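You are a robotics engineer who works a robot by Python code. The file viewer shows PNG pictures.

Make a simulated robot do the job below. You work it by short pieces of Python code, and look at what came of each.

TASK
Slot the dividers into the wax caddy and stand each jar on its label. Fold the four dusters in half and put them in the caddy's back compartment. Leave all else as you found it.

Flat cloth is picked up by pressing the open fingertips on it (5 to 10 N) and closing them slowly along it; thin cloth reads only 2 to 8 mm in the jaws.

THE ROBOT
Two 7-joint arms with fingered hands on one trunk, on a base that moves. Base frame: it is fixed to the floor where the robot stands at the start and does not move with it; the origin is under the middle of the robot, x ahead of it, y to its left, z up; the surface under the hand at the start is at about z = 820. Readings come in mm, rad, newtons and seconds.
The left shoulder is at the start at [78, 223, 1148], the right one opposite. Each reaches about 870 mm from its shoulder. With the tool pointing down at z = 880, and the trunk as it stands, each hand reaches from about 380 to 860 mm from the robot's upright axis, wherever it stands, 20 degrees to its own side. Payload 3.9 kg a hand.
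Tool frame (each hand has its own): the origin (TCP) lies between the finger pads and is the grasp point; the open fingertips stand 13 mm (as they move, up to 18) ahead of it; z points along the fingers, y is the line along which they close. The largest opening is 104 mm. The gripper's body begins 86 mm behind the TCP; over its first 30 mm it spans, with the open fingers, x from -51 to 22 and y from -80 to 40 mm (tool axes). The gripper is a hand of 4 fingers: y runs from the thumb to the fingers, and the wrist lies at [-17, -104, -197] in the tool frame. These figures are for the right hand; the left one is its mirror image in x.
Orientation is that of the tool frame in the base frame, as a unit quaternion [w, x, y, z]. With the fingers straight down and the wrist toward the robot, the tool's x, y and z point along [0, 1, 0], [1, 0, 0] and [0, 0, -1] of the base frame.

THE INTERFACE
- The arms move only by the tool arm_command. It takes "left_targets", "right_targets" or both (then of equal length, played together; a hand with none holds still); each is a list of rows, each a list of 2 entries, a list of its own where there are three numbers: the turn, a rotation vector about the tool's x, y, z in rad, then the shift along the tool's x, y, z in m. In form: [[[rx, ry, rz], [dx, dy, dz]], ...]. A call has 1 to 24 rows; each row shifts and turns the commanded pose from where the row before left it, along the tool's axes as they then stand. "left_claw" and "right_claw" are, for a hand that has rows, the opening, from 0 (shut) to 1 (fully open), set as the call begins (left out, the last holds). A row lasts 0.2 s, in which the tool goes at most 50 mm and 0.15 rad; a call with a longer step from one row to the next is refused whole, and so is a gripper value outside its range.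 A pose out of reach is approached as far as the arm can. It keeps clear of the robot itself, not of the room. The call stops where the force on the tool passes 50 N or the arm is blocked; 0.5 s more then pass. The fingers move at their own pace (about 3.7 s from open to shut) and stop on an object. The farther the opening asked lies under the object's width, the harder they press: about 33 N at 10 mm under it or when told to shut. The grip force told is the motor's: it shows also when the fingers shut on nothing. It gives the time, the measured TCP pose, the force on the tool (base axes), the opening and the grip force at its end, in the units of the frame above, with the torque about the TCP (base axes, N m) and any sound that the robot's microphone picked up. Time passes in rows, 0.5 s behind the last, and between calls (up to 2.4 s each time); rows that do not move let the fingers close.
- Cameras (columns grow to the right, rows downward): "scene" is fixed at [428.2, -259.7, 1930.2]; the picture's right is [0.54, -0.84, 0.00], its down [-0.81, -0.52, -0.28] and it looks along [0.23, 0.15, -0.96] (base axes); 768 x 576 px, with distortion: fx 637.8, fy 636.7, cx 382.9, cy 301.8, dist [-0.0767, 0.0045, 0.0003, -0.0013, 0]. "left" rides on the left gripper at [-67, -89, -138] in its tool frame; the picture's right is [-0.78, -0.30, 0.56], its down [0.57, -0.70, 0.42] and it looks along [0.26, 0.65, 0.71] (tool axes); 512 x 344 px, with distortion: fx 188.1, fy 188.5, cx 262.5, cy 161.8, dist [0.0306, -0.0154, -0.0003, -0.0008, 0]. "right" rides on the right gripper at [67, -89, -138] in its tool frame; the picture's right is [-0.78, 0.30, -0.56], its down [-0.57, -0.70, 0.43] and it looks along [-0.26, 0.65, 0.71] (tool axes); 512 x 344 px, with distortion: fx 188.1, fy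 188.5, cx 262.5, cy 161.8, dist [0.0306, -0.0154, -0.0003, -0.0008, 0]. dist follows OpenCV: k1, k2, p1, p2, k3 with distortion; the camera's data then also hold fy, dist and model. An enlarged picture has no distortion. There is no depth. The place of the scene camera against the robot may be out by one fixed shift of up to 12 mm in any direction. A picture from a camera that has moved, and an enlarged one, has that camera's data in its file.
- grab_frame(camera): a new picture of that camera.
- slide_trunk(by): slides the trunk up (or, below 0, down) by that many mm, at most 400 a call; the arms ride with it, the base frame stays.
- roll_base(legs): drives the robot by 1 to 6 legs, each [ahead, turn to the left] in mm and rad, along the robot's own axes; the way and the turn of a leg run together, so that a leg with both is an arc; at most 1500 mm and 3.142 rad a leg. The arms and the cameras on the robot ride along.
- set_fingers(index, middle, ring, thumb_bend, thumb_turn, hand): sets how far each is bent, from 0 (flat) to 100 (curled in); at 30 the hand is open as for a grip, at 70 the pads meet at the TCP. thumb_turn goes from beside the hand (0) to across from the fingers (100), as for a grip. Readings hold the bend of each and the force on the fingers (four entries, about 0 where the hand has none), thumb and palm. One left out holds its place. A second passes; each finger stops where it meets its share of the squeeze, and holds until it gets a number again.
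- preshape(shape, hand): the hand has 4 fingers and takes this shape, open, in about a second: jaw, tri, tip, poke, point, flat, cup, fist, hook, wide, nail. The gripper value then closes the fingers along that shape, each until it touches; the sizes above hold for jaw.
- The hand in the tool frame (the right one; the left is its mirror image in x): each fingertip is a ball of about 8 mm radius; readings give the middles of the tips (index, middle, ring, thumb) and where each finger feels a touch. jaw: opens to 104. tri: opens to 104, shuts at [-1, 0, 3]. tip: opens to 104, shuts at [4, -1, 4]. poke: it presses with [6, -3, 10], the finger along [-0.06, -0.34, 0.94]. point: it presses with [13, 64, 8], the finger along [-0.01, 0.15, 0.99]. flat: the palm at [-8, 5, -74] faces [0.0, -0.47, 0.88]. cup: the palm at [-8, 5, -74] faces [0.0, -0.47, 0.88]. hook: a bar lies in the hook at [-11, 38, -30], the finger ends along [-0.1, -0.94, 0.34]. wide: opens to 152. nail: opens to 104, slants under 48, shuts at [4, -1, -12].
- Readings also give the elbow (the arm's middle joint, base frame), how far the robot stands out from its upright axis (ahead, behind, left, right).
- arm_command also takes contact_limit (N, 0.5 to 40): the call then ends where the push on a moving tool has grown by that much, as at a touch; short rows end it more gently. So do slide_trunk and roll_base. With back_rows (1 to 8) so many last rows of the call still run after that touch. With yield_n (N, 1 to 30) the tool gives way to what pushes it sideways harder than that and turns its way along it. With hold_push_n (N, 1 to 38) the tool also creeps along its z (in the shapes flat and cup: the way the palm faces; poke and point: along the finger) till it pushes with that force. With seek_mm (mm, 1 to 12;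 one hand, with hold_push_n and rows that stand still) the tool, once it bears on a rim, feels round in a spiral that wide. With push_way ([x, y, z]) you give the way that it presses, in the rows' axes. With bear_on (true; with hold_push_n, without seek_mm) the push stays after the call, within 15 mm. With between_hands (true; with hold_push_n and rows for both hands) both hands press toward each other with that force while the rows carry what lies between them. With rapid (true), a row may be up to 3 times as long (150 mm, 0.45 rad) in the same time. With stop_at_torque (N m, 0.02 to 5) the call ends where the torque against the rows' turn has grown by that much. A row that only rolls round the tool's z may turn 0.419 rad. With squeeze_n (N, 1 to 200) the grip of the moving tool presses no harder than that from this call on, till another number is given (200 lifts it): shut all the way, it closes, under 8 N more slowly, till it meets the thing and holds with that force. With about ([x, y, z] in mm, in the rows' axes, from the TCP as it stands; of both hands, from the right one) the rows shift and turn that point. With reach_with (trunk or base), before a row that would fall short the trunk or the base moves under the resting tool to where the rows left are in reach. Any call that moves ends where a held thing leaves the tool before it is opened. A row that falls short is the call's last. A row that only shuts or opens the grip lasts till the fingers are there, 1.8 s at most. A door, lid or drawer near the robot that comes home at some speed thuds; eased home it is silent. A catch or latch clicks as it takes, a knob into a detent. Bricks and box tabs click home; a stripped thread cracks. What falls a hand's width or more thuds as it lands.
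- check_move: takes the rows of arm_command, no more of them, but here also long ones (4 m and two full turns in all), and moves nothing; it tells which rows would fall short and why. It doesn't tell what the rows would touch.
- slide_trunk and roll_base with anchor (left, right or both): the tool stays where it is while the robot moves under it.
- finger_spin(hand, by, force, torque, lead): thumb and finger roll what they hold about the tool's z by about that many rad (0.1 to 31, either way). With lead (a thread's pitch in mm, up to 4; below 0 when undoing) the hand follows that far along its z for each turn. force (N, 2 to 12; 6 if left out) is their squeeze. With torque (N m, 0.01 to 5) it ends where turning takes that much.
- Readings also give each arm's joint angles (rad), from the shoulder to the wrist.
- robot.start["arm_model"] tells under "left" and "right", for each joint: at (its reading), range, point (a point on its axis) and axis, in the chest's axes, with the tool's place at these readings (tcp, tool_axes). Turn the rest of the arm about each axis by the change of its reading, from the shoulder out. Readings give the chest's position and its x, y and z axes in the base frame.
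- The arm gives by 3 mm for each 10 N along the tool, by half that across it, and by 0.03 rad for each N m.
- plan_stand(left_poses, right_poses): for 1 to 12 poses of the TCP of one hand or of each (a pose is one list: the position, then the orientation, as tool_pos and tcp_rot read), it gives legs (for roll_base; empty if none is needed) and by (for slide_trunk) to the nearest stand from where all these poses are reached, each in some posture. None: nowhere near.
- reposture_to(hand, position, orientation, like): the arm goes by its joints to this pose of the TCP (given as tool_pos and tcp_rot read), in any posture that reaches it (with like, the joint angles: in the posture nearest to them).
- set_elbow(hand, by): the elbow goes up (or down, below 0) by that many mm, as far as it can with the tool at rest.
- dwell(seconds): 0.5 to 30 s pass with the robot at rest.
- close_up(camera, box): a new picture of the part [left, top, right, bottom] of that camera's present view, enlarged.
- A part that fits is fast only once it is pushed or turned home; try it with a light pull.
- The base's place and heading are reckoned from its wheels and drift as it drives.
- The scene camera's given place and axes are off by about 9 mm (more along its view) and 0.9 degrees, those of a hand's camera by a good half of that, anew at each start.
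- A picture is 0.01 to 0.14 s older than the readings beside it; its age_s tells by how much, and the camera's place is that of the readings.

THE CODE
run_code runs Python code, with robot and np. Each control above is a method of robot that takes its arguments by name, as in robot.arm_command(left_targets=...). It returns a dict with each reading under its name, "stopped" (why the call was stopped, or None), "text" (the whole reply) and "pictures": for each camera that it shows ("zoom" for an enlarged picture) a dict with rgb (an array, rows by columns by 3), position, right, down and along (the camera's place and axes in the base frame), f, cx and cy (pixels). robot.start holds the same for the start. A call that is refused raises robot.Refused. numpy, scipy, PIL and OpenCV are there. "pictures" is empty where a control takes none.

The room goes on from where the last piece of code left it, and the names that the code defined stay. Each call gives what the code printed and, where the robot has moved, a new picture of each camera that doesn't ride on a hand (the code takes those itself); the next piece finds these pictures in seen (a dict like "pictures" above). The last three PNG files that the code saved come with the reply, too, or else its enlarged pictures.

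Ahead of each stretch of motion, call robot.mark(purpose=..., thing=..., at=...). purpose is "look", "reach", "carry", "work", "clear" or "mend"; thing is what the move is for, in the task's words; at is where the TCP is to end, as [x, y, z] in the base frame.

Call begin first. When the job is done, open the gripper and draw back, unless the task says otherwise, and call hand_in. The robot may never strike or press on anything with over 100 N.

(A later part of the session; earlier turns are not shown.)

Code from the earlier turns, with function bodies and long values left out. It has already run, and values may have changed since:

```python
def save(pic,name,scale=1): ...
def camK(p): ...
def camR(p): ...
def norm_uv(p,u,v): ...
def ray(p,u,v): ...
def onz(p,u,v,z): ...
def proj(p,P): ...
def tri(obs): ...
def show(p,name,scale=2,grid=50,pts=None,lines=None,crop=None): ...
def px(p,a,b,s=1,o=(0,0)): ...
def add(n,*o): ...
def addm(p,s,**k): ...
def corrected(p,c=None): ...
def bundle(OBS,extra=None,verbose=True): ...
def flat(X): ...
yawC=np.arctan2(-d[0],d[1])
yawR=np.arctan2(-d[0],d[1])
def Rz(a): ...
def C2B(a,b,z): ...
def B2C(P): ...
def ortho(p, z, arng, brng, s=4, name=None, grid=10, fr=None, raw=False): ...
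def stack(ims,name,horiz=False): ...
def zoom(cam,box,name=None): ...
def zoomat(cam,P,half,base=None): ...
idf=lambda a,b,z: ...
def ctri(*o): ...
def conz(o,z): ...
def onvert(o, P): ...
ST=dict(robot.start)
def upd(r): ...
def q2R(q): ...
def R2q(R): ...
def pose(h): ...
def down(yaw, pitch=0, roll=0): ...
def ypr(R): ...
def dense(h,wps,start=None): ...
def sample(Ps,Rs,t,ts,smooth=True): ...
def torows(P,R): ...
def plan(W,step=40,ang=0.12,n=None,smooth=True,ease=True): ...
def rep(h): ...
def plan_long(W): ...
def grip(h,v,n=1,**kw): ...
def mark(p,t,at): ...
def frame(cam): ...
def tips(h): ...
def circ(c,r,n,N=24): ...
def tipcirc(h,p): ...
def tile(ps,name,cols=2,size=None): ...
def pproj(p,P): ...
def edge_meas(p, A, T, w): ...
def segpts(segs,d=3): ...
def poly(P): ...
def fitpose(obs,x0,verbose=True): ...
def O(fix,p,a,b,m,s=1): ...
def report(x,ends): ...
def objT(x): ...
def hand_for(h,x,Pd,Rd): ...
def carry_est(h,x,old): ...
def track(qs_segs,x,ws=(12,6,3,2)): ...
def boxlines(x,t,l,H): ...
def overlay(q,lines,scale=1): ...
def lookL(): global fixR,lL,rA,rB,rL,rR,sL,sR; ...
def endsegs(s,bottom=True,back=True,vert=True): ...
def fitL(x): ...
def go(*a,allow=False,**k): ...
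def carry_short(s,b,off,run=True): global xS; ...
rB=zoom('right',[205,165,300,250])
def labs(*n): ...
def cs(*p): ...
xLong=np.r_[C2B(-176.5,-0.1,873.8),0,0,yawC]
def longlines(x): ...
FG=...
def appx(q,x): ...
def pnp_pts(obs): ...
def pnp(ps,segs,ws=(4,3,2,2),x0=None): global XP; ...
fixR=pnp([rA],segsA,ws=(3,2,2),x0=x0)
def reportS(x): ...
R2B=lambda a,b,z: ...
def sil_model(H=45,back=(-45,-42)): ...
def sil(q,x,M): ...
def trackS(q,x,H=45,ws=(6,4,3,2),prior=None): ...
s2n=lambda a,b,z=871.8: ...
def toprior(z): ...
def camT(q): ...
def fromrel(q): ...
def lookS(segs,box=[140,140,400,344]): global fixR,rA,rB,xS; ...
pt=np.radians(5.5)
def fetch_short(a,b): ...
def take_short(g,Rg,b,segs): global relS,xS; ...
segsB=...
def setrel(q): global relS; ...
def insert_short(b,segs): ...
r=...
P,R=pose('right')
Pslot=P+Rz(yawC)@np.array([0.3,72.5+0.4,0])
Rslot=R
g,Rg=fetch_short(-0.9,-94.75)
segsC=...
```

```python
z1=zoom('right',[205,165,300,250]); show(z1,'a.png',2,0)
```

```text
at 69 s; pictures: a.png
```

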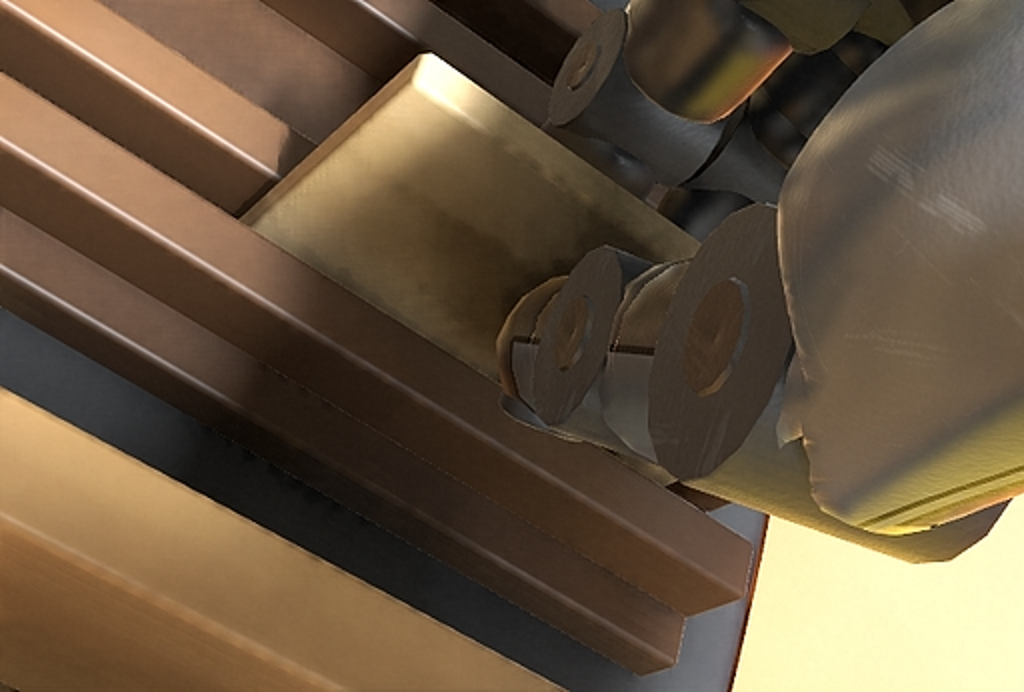

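```python
P0,R0_=pose('right');b=-72.5
Pd=Pslot+Rz(yawC)@np.array([0,b-72.5-1.2,0]);Pd[2]=913.5;Rd=Rslot
y0=yawR;y1=yawC+np.pi/2
W=[(P0+[0,0,28],R0_),(P0+[-8,-2,55],down(y0+.05,pt)),((P0+Pd)/2+[0,0,48],down((y0+y1)/2,pt)),(Pd+[8,0,10],Rd),(Pd,Rd)]
r=go(right=W,check=True)
assert 'every row is in reach' in r['text']
mark('carry','short divider',Pd)
go(right=W,step=32,ang=0.135); print(ST['right_fingertips'],ST['right_finger forces'])
lookS(segsC)
q=fixR(rB);xS=trackS(q,fromrel(q),ws=(14,8,4,3,2));reportS(xS)
show(q,'b.png',2.5,0,pts=sil(q,xS,sil_model())[0][::3],lines=longlines(xLong)+FG)
```

```text
20 rows: every row is in reach
right fingertips at the last pose, as now bent (base frame): [[433.0, -136.0, 909.0], [451.0, -133.0, 910.0], [473.0, -151.0, 972.0], [444.0, -151.0, 909.0]]
right [ 442.  -144.1  911.9] [101.3, -5.56, -0.9] F [0.3, 0.0, 0.0] M [-0.01, 0.04, 0.03] gap 0.0 grip 15.2 elb [201.0, -476.9, 1075.9]
["right joints allow a turn about the tool's z of: [1.047, -2.618]"]
[[8.1, 8.5, 4.2], [-11.5, 8.6, 3.7], [-30.4, -4.9, -64.6], [0.2, -8.5, 3.6]] [8.1, 7.4, 0.1, 0.1, 15.4, 0.0]
pnp [-5.1 -3.1 -2. ] [0.7 0.3 0.1] n 404 med 0.24
yaw, about a, about b [-0.4 -0.3 -0.3] [array([-242.7,  -73.6,  877.9]), array([-178.3,  -74.1,  878.3]), array([-242.9,  -73.8,  922.9]), array([-178.5,  -74.3,  923.3])]
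in tool [ -1.3   0.  -13.2]
med by edge [0.0, 0.0, -0.04, -0.16, 0.35] 0.08
yaw, about a, about b [ 0.4 -1.3 -1.1] [array([-242.3,  -74.3,  877.5]), array([-178. ,  -73.9,  878.7]), array([-243.2,  -75.3,  922.5]), array([-178.8,  -74.9,  923.7])]
in tool [ -1.   -0.9 -13.3]
med by edge [0.01, 0.0, -0.0, 0.29, 0.16] 0.01
yaw, about a, about b [-0.7 -0.4 -1. ] [array([-244.5,  -74. ,  880.7]), array([-180.1,  -74.8,  881.9]), array([-245.3,  -74.3,  925.7]), array([-180.9,  -75.2,  926.9])]
in tool [  1.1  -0.2 -16.5]
at 73 s; pictures: scene, a.png, b.png
```

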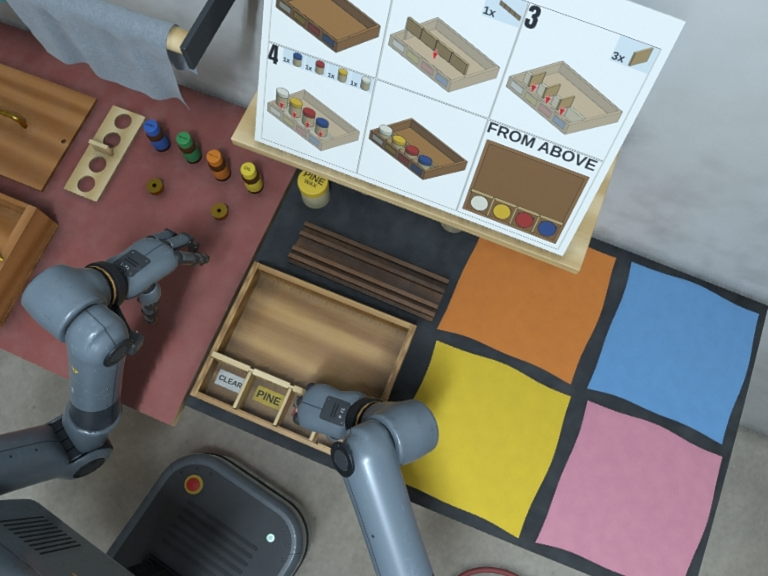

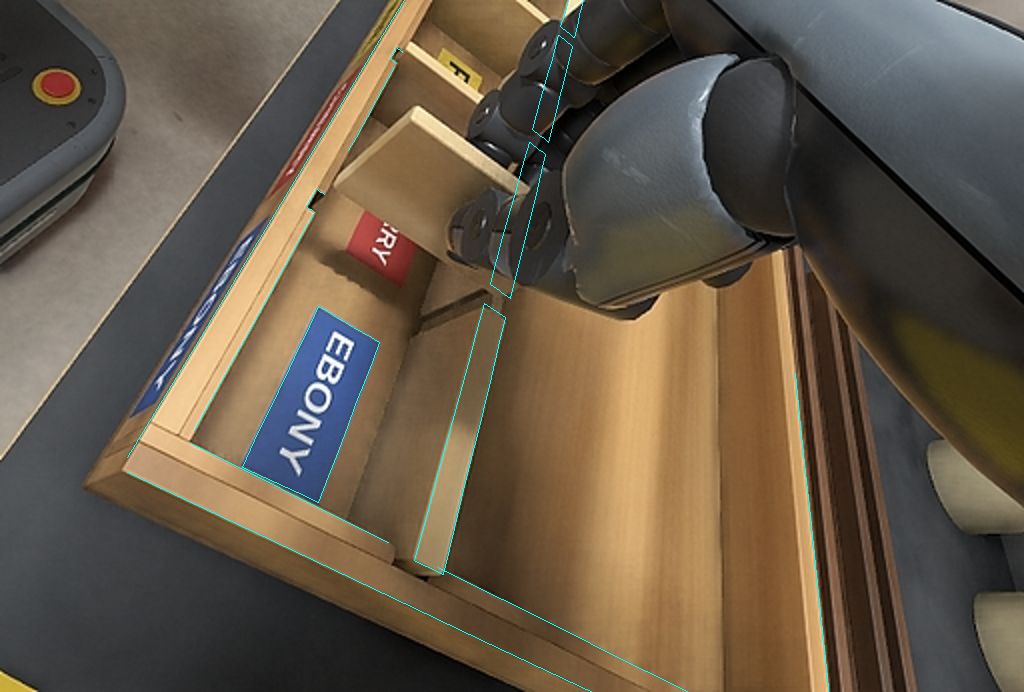

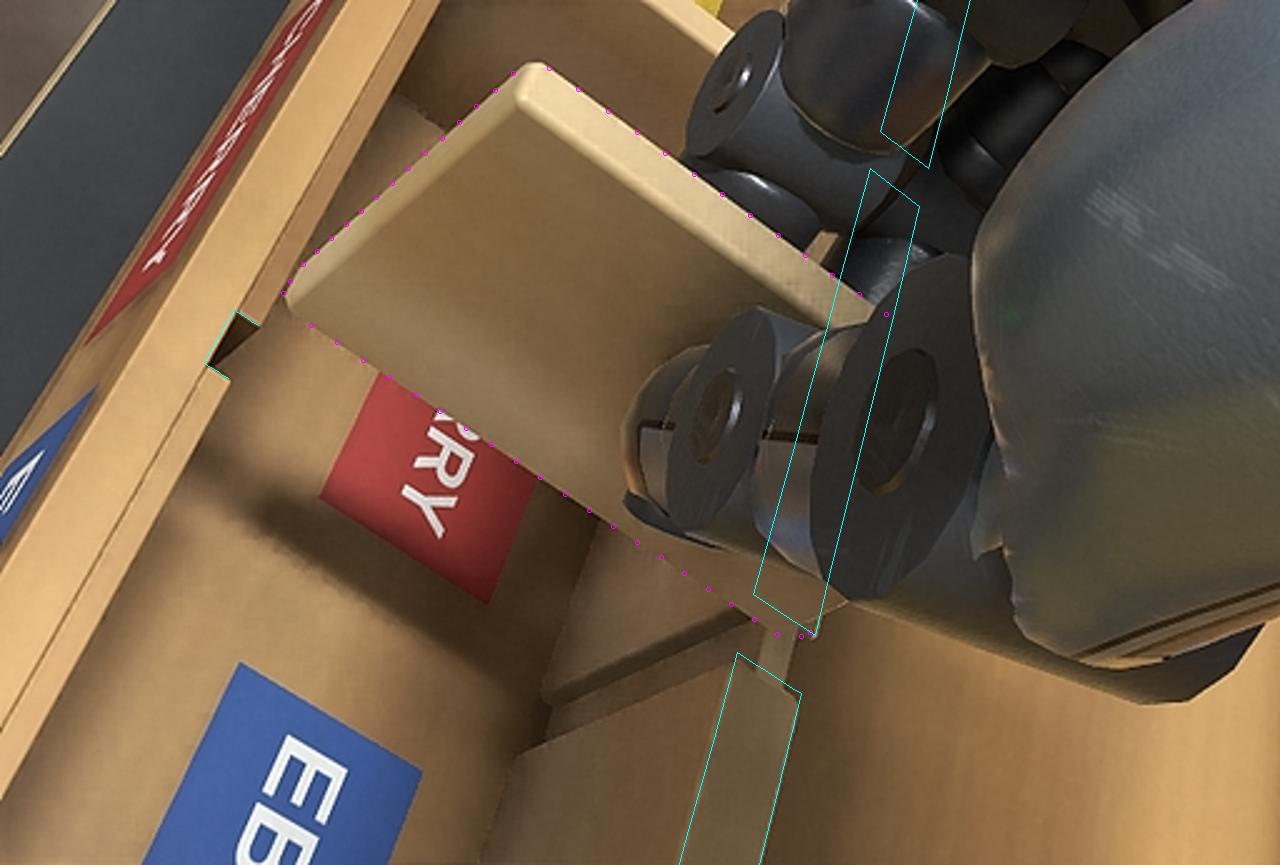

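```python
def toprior(z): return lambda x: np.full(400,(x[2]-z)*0.3)
q=fixR(rB);xS=trackS(q,xS,prior=toprior(923.3),ws=(4,3,2));reportS(xS);setrel(q)
Pd,Rd=hand_for('right',xS,C2B(-211.5,-72.6,876.8+45),Rz(yawC+np.pi/2))
P,R=pose('right');print(Pd-P,ypr(Rd))
```

```text
med by edge [0.0, 0.01, -0.01, 0.24, -0.49] 0.01
yaw, about a, about b [-0.6  0.8 -0.7] [array([-243.9,  -72.2,  877.9]), array([-179.5,  -72.8,  878.7]), array([-244.5,  -71.6,  922.9]), array([-180.1,  -72.2,  923.7])]
in tool [  0.2   2.3 -13.2]
[ 0.7 -0.4 -1.6] [101.81, -6.34, -0.21]
at 73 s; pictures: none, as the robot has not moved
```

```python
xS=trackS(q,xS,prior=toprior(923.7),ws=(3,2));reportS(xS);setrel(q)
Pd,Rd=hand_for('right',xS,C2B(-211.5,-72.6,876.3+45),Rz(yawC+np.pi/2))
mark('carry','short divider',Pd)
go(right=[(Pd,Rd)],n=2); print(Pd,ypr(Rd))
lookS(segsC)
```

```text
med by edge [0.0, -0.02, -0.01, 0.34, 0.25] 0.01
yaw, about a, about b [-0.6  0.6 -0.7] [array([-244. ,  -72.4,  878.3]), array([-179.6,  -73.1,  879.1]), array([-244.6,  -72. ,  923.3]), array([-180.2,  -72.6,  924.1])]
in tool [  0.3   1.9 -13.6]
right [ 442.8 -143.   910.1] [101.96, -6.22, -0.08] F [-0.1, 0.2, -0.1] M [-0.03, -0.02, 0.0] gap 0.0 grip 15.1 elb [204.0, -474.0, 1073.0]
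["right joints allow a turn about the tool's z of: [1.047, -2.618]"]
[ 442.7 -144.1  909.4] [101.79, -6.19, -0.18]
pnp [-5.1 -3.2 -2. ] [0.7 0.4 0.1] n 393 med 0.24
yaw, about a, about b [ 0.3 -0.1  0.1] [array([-243.5,  -71.7,  877. ]), array([-179.1,  -71.4,  876.9]), array([-243.4,  -71.7,  922. ]), array([-179. ,  -71.4,  921.9])]
in tool [  0.3   1.9 -13.7]
med by edge [0.0, -0.01, 0.0, 0.34, None] 0.01
yaw, about a, about b [ 0.3 -0.1  0.1] [array([-243.5,  -71.7,  877. ]), array([-179.1,  -71.4,  876.9]), array([-243.3,  -71.7,  922. ]), array([-179. ,  -71.4,  921.9])]
in tool [  0.3   1.9 -13.7]
at 74 s; pictures: scene, a.png, b.png
```

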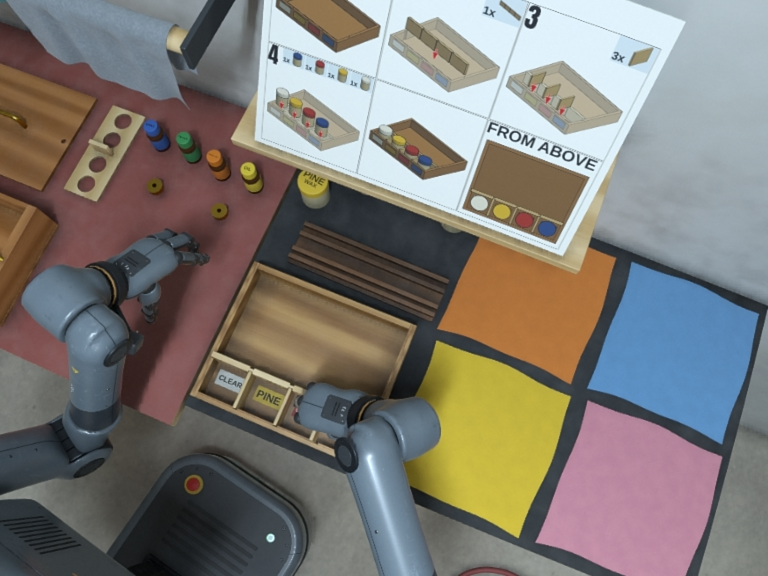

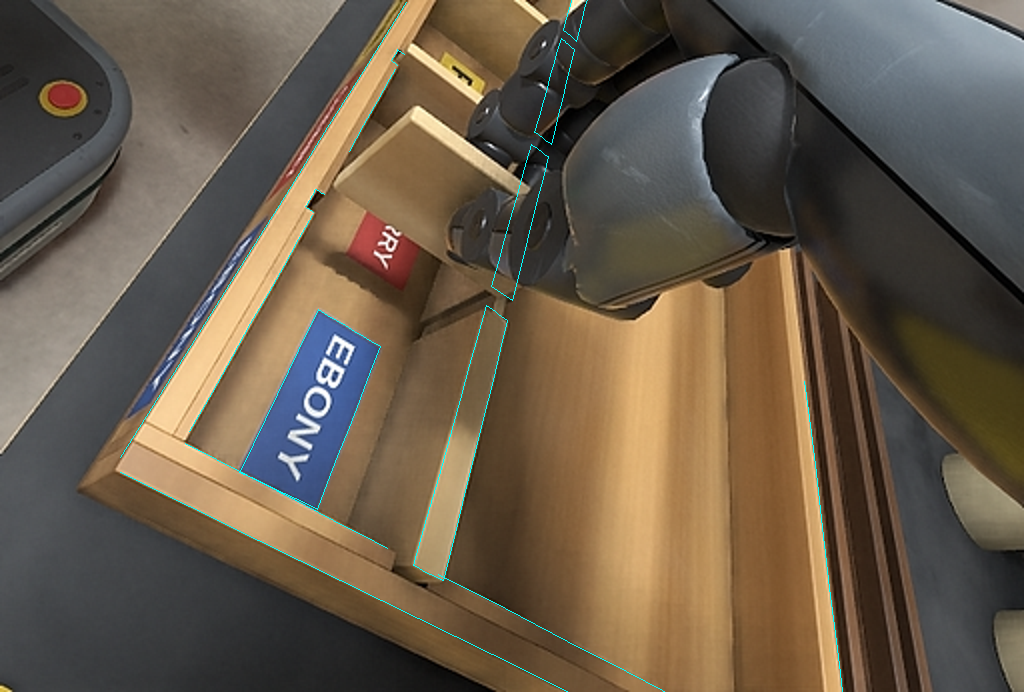

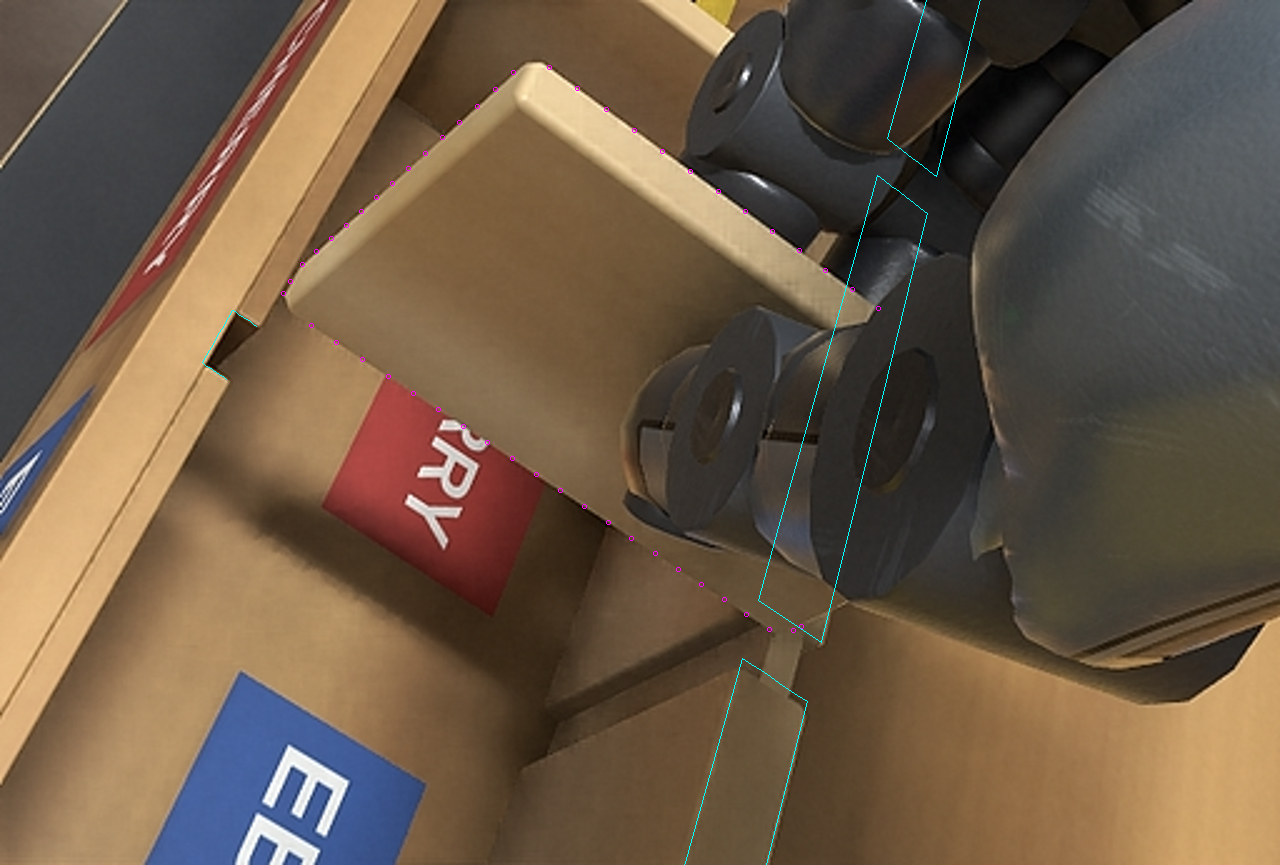

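```python
P,R=pose('right');P1=P+Rz(yawC)@np.array([0.1,-0.6,0])
mark('work','short divider',P1-[0,0,48])
r=go(right=[(P1-[0,0,0.3],R),(P1-[0,0,9],R)],step=1.8,smooth=False,ease=False,contact_limit=2.5)
lookS(segsC)
```

```text
STOPPED stopped in row 4 (right hand): the force on the tool changed by as much as was asked; the commanded pose now lies on the row's line, as far along as the tool got
right [ 442.7 -144.4  907. ] [101.96, -6.22, -0.08] F [-0.6, 0.2, 1.0] M [-0.07, -0.02, 0.01] gap 0.0 grip 15.2 elb [203.9, -473.9, 1072.2]
["right joints allow a turn about the tool's z of: [1.047, -2.618]", "stopped in row 4 (right hand): the force on the tool changed by as much as was asked; the commanded pose now lies on the row's line, as far along as the tool got"]
pnp [-5.2 -2.9 -1.7] [0.6 0.4 0.1] n 391 med 0.24
yaw, about a, about b [0.2 0.1 0.1] [array([-243.6,  -73. ,  873.8]), array([-179.2,  -72.7,  873.7]), array([-243.5,  -72.9,  918.8]), array([-179.1,  -72.6,  918.7])]
in tool [  0.1   1.8 -13.4]
med by edge [-0.0, -0.01, -0.04, 0.66, 0.27] 0.05
yaw, about a, about b [-0.4 -0.4 -0.4] [array([-243.4,  -72.3,  873.5]), array([-179. ,  -72.7,  874. ]), array([-243.8,  -72.6,  918.5]), array([-179.4,  -73.1,  919. ])]
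in tool [  0.3   1.7 -13.3]
at 75 s; pictures: scene, a.png, b.png
```

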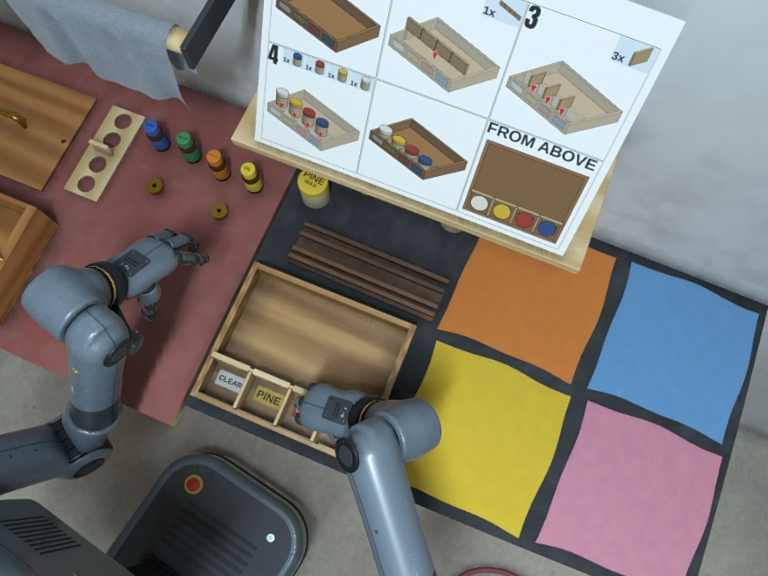

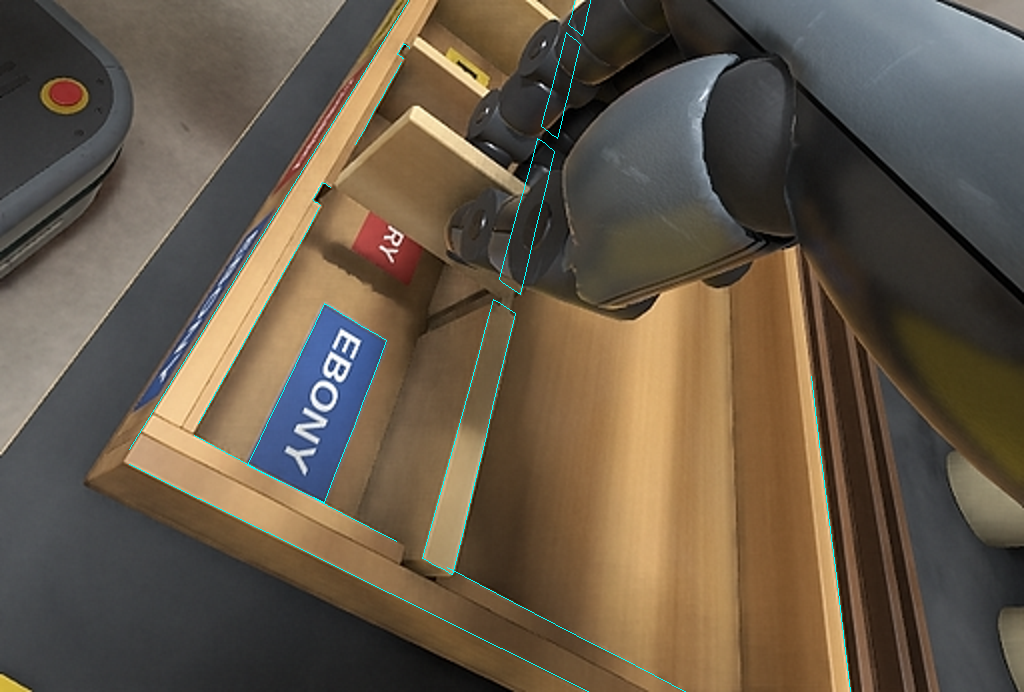

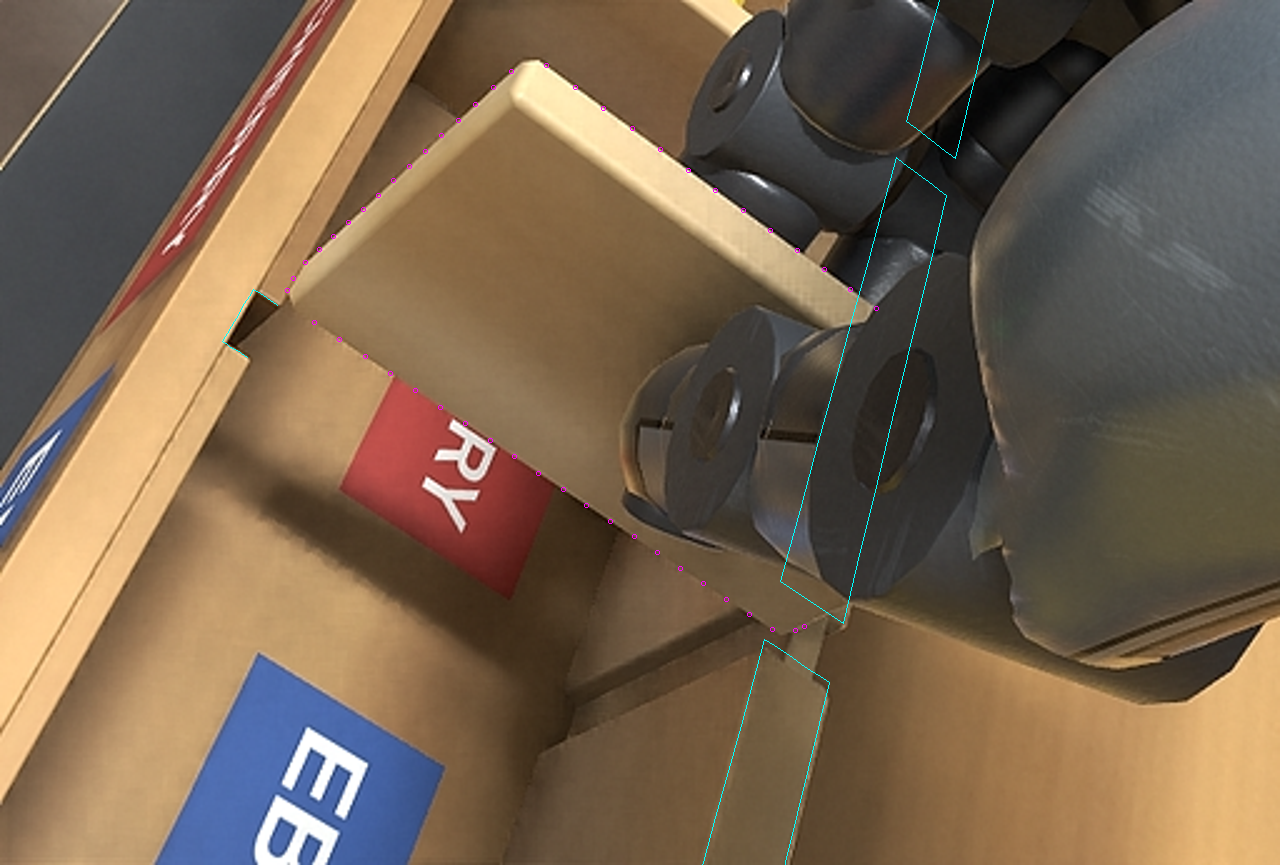

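```python
q=fixR(rB)
zc=zoom('right',[252,215,300,247]); qc=fixR(zc)
print(qc['f'])
im=np.asarray(zc['rgb']).astype(float); im=np.clip((im-np.percentile(im,1))/(np.percentile(im,99)-np.percentile(im,1)),0,1)*255
zc2=dict(qc);zc2['rgb']=im
show(zc2,'a.png',2,0)
ortho(zc2,873.8,(-192,-166),(-88,-58),32,'b.png',2,raw=True)
```

```text
2012.5
at 75 s; pictures: a.png, b.png
```

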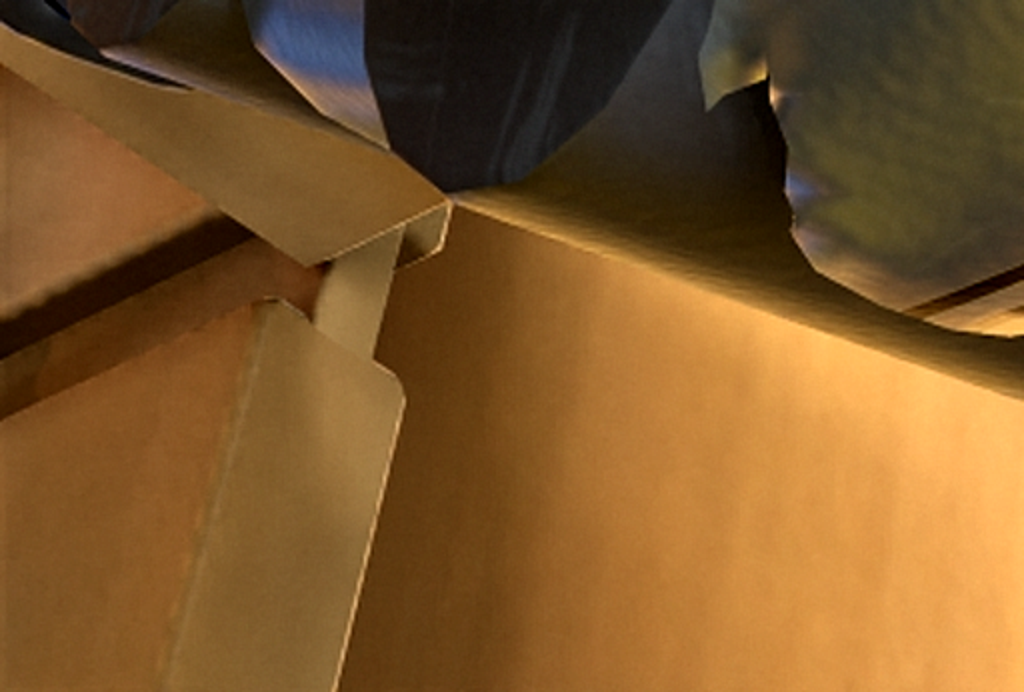

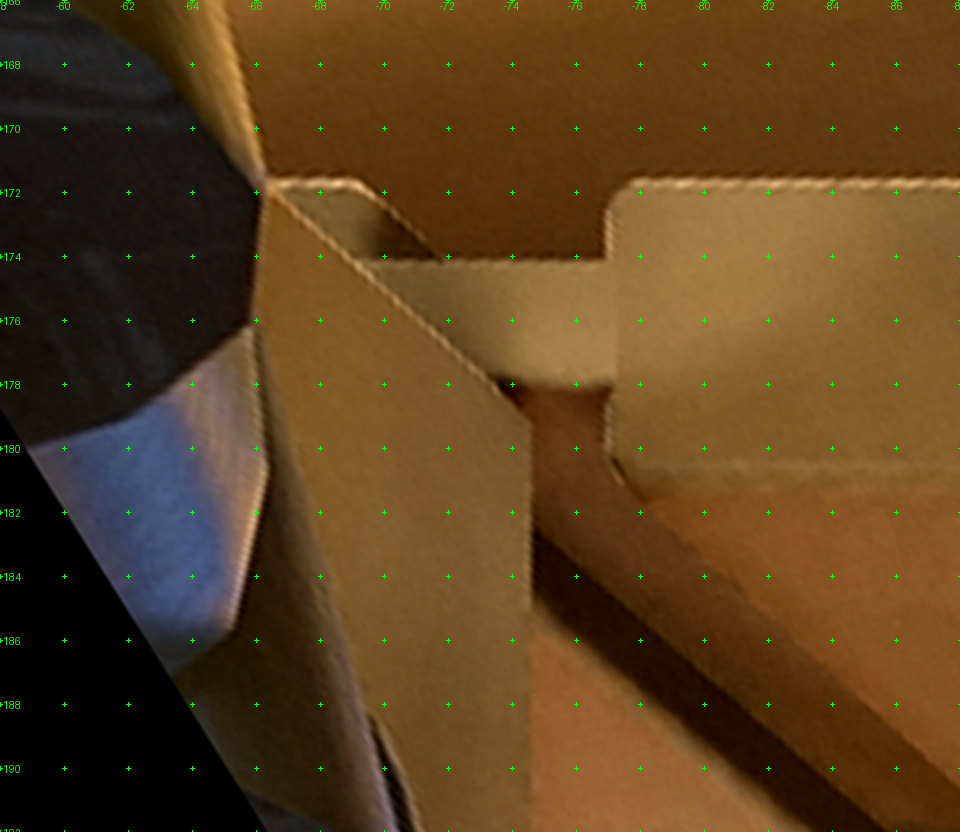

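```python
P,R=pose('right');P1=P+Rz(yawC)@np.array([-0.1,-0.8,0.5]);R1_=Rz(np.radians(-0.3))@R
mark('mend','short divider',P1-[0,0,7])
r=go(right=[(P1,R1_),(P1-[0,0,7],R1_)],step=1.2,smooth=False,ease=False,contact_limit=3)
lookS(segsC)
```

```text
STOPPED stopped in row 5 (right hand): the force on the tool changed by as much as was asked; the commanded pose now lies on the row's line, as far along as the tool got
right [ 443.2 -145.7  906.3] [101.5, -6.2, -0.16] F [-0.1, -0.1, -0.2] M [-0.01, -0.03, -0.01] gap 0.9 grip 15.1 elb [202.0, -475.1, 1072.0]
["right joints allow a turn about the tool's z of: [1.047, -2.618]", "stopped in row 5 (right hand): the force on the tool changed by as much as was asked; the commanded pose now lies on the row's line, as far along as the tool got"]
pnp [-5.1 -2.5 -1.4] [0.5 0.3 0.1] n 401 med 0.23
yaw, about a, about b [-0.3  0.2  0.1] [array([-243.6,  -73.9,  873.1]), array([-179.2,  -74.2,  873. ]), array([-243.5,  -73.7,  918.1]), array([-179.1,  -74. ,  918. ])]
in tool [  0.5   1.7 -13. ]
med by edge [-0.0, -0.02, 0.0, 0.53, 0.3] 0.03
yaw, about a, about b [-0.4 -0.6  0.7] [array([-243.8,  -73.1,  873.4]), array([-179.4,  -73.5,  872.6]), array([-243.3,  -73.6,  918.4]), array([-178.9,  -74. ,  917.6])]
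in tool [  0.2   1.7 -13. ]
at 77 s; pictures: scene, a.png, b.png
```

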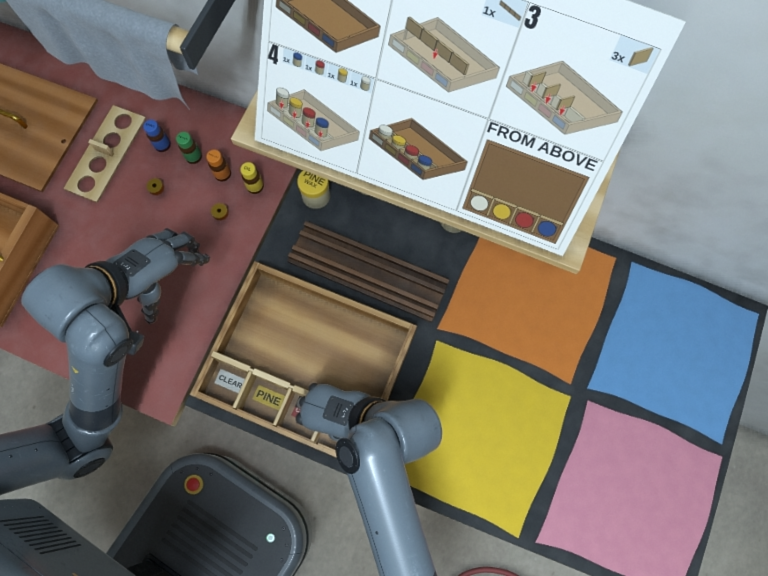

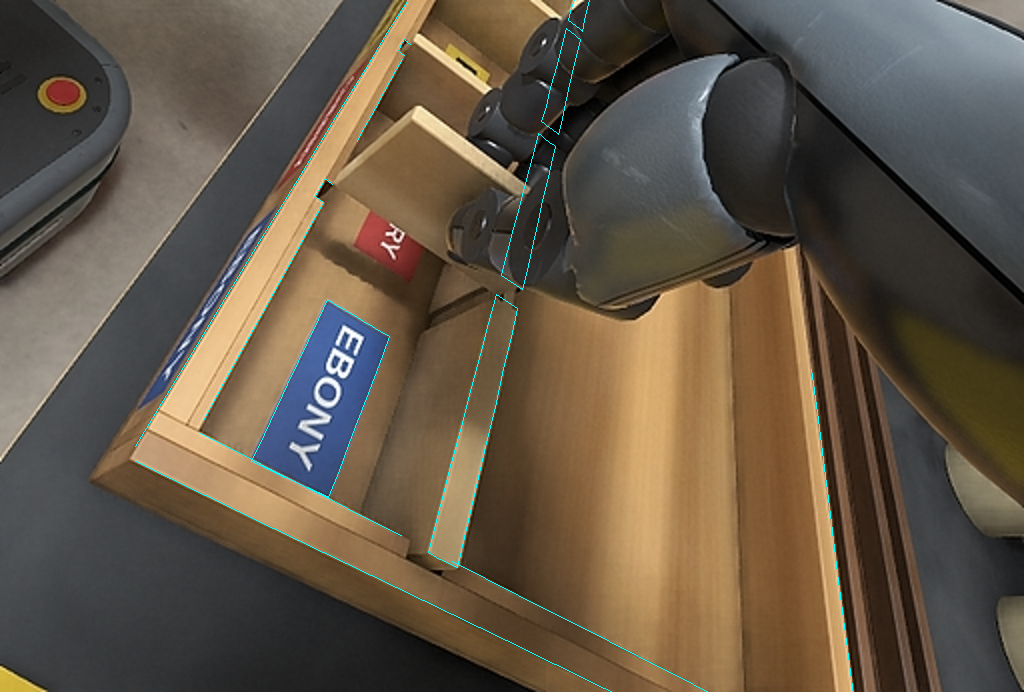

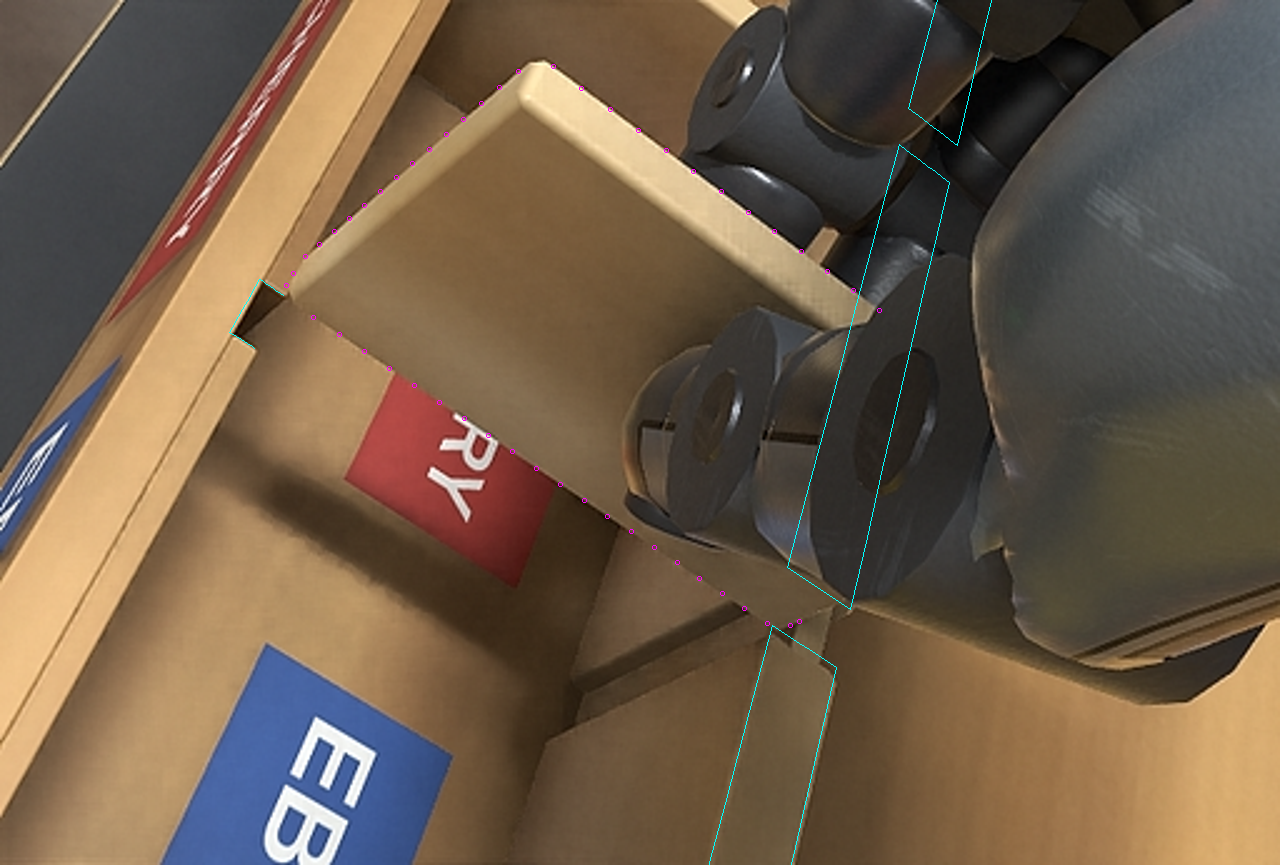

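```python
def corner_view():
    zc=zoom('right',[252,212,300,244]); qc=fixR(zc)
    im=np.asarray(zc['rgb']).astype(float); im=np.clip((im-np.percentile(im,1))/(np.percentile(im,99)-np.percentile(im,1)),0,1)*255
    zc2=dict(qc);zc2['rgb']=im
    ortho(zc2,873.8,(-192,-166),(-88,-58),32,'b.png',2,raw=True)
corner_view(); print(ST['right_fingertips'],ST['right_finger forces'])
```

```text
[[7.3, 9.9, 2.7], [-11.5, 8.6, 3.7], [-30.4, -4.9, -64.6], [0.2, -8.5, 3.6]] [8.5, 7.0, 0.0, 0.0, 15.7, 0.0]
at 77 s; pictures: b.png
```

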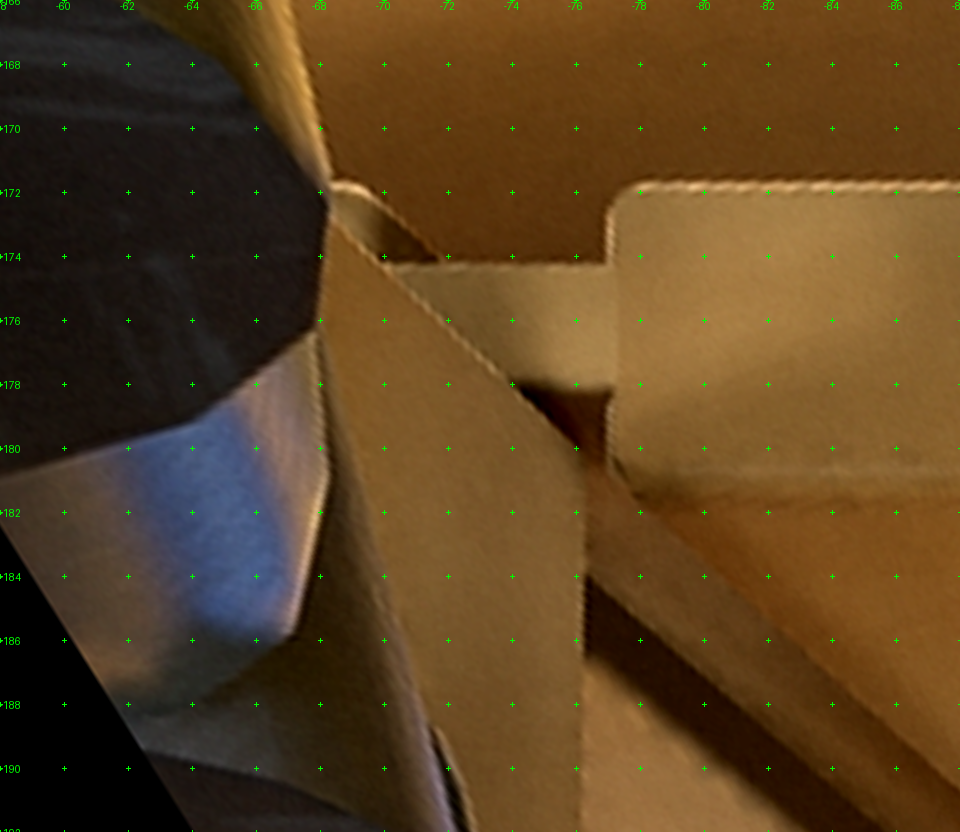

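```python
setrel(fixR(rB))
P,R=pose('right');P1=P+Rz(yawC)@np.array([0.1,0.4,0]);R1_=Rz(np.radians(-0.4))@R
mark('work','short divider',P1-[0,0,44])
r=go(right=[(P-[0,0,2],R),(P1-[0,0,6.5],R1_)],step=1.6,smooth=False,ease=False,contact_limit=3)
lookS(segsC)
```

```text
right [ 443.3 -145.3  900.3] [101.5, -6.2, -0.16] F [-0.2, -0.2, 0.1] M [-0.04, -0.04, -0.02] gap 0.9 grip 14.9 elb [201.9, -475.0, 1069.0]
["right joints allow a turn about the tool's z of: [1.047, -2.618]"]
pnp [-5.4 -2.4 -1.3] [0.4 0.3 0.1] n 398 med 0.23
yaw, about a, about b [-0.4 -0.6  0.7] [array([-243.8,  -72.8,  867.6]), array([-179.4,  -73.2,  866.8]), array([-243.3,  -73.3,  912.6]), array([-178.9,  -73.7,  911.8])]
in tool [  0.2   1.5 -13.1]
med by edge [-0.01, -0.01, -0.02, 0.51, 0.36] 0.01
yaw, about a, about b [-0.6 -0.4  0.5] [array([-243.7,  -72.7,  867.4]), array([-179.3,  -73.4,  866.9]), array([-243.3,  -73. ,  912.4]), array([-178.9,  -73.7,  911.9])]
in tool [  0.2   1.6 -13.1]
at 78 s; pictures: scene, a.png, b.png
```

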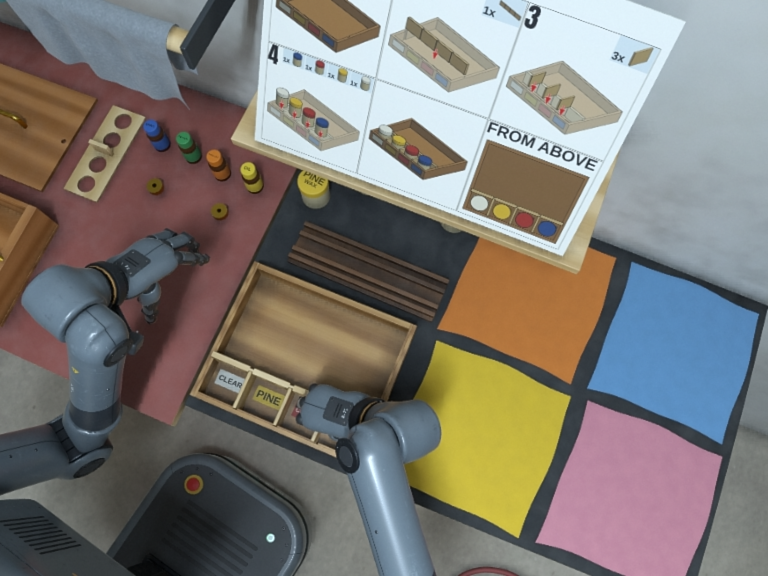

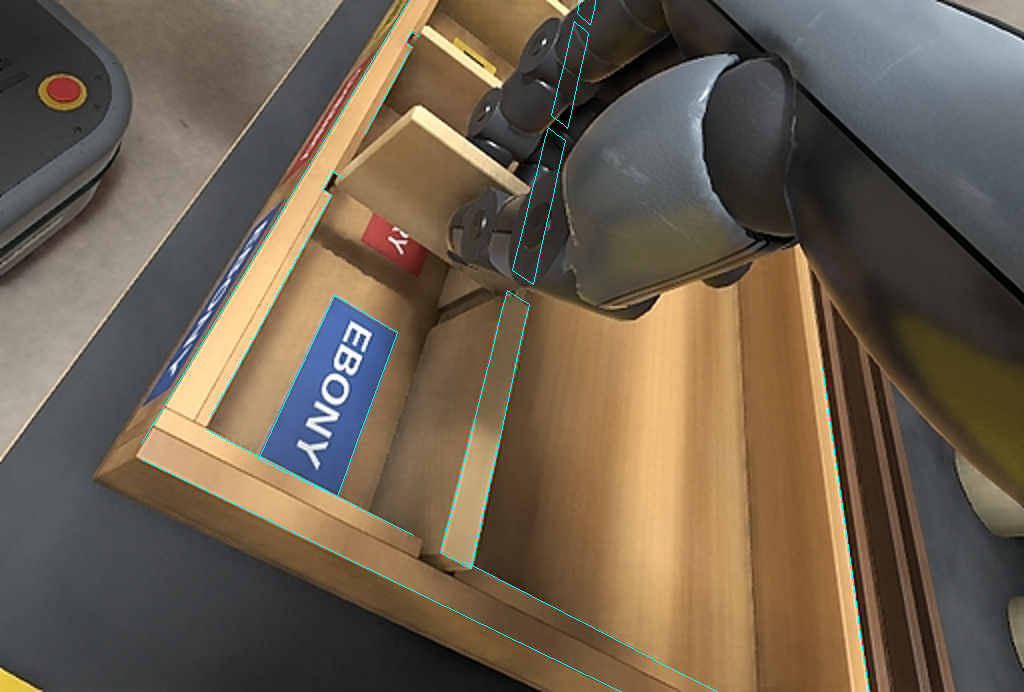

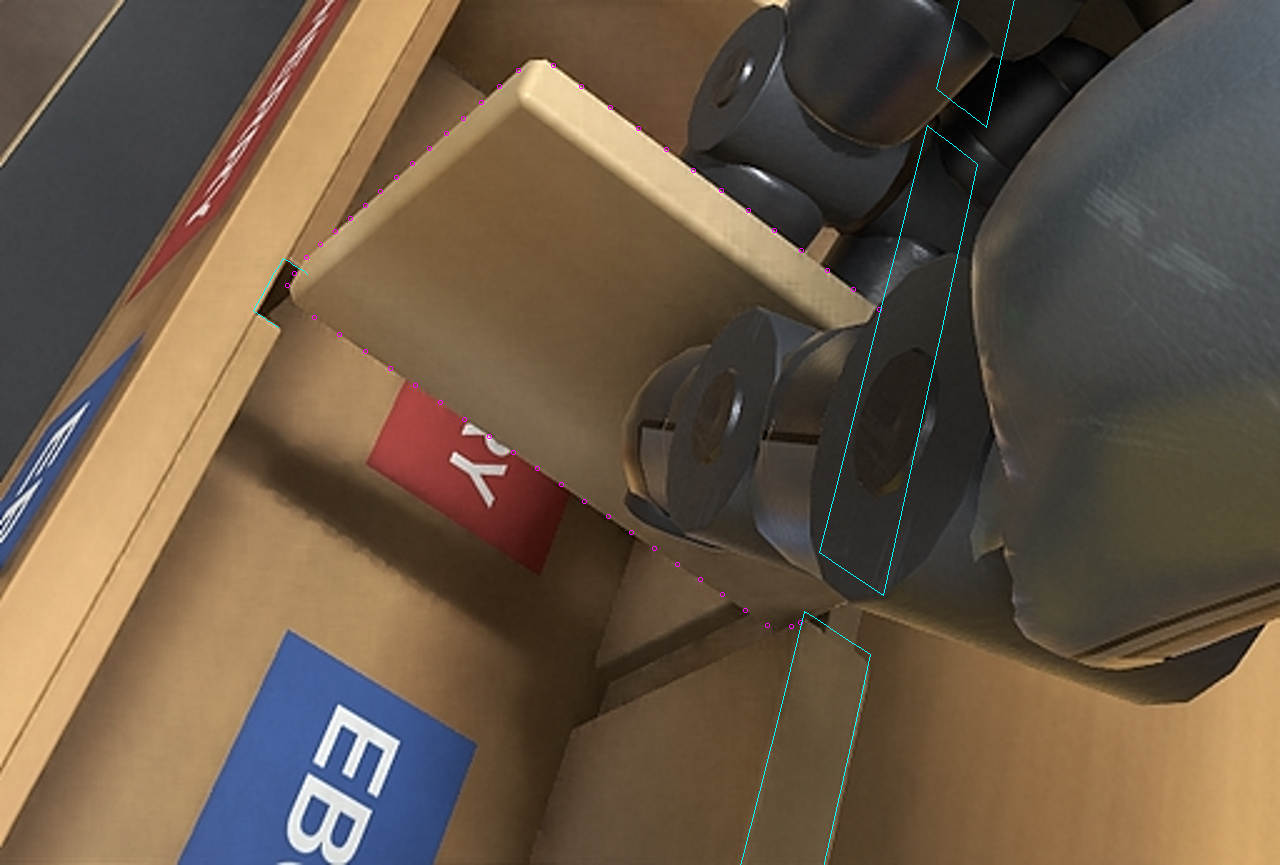

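```python
P,R=pose('right')
r=go(right=[(P-[0,0,7],R)],step=2,smooth=False,ease=False,contact_limit=2.5)
if not r['stopped']:
    P,R=pose('right')
    r=go(right=[(P-[0,0,35],R)],step=4.5,smooth=False,ease=False,contact_limit=5)
lookS(segsC)
```

```text
STOPPED stopped in row 3 (right hand): the force on the tool changed by as much as was asked; the commanded pose now lies on the row's line, as far along as the tool got
right [ 443.4 -145.2  898.1] [101.5, -6.2, -0.16] F [0.1, -0.6, 1.3] M [-0.02, 0.0, -0.05] gap 0.9 grip 14.7 elb [202.0, -473.9, 1068.0]
["right joints allow a turn about the tool's z of: [1.047, -2.618]", "stopped in row 3 (right hand): the force on the tool changed by as much as was asked; the commanded pose now lies on the row's line, as far along as the tool got"]
pnp [-5.3 -2.5 -1.4] [0.4 0.3 0.1] n 396 med 0.25
yaw, about a, about b [-0.4 -0.6  0.7] [array([-243.4,  -72.8,  865.5]), array([-179. ,  -73.2,  864.7]), array([-242.8,  -73.3,  910.5]), array([-178.4,  -73.7,  909.7])]
in tool [ -0.1   1.5 -13.3]
med by edge [0.01, -0.06, -0.02, 0.25, -1.33] 0.08
yaw, about a, about b [-1.  -0.4  2.9] [array([-244.4,  -72.3,  866.8]), array([-180.1,  -73.4,  863.6]), array([-242.2,  -72.7,  911.8]), array([-177.8,  -73.8,  908.5])]
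in tool [ -0.8   1.7 -13.3]
at 79 s; pictures: scene, a.png, b.png
```

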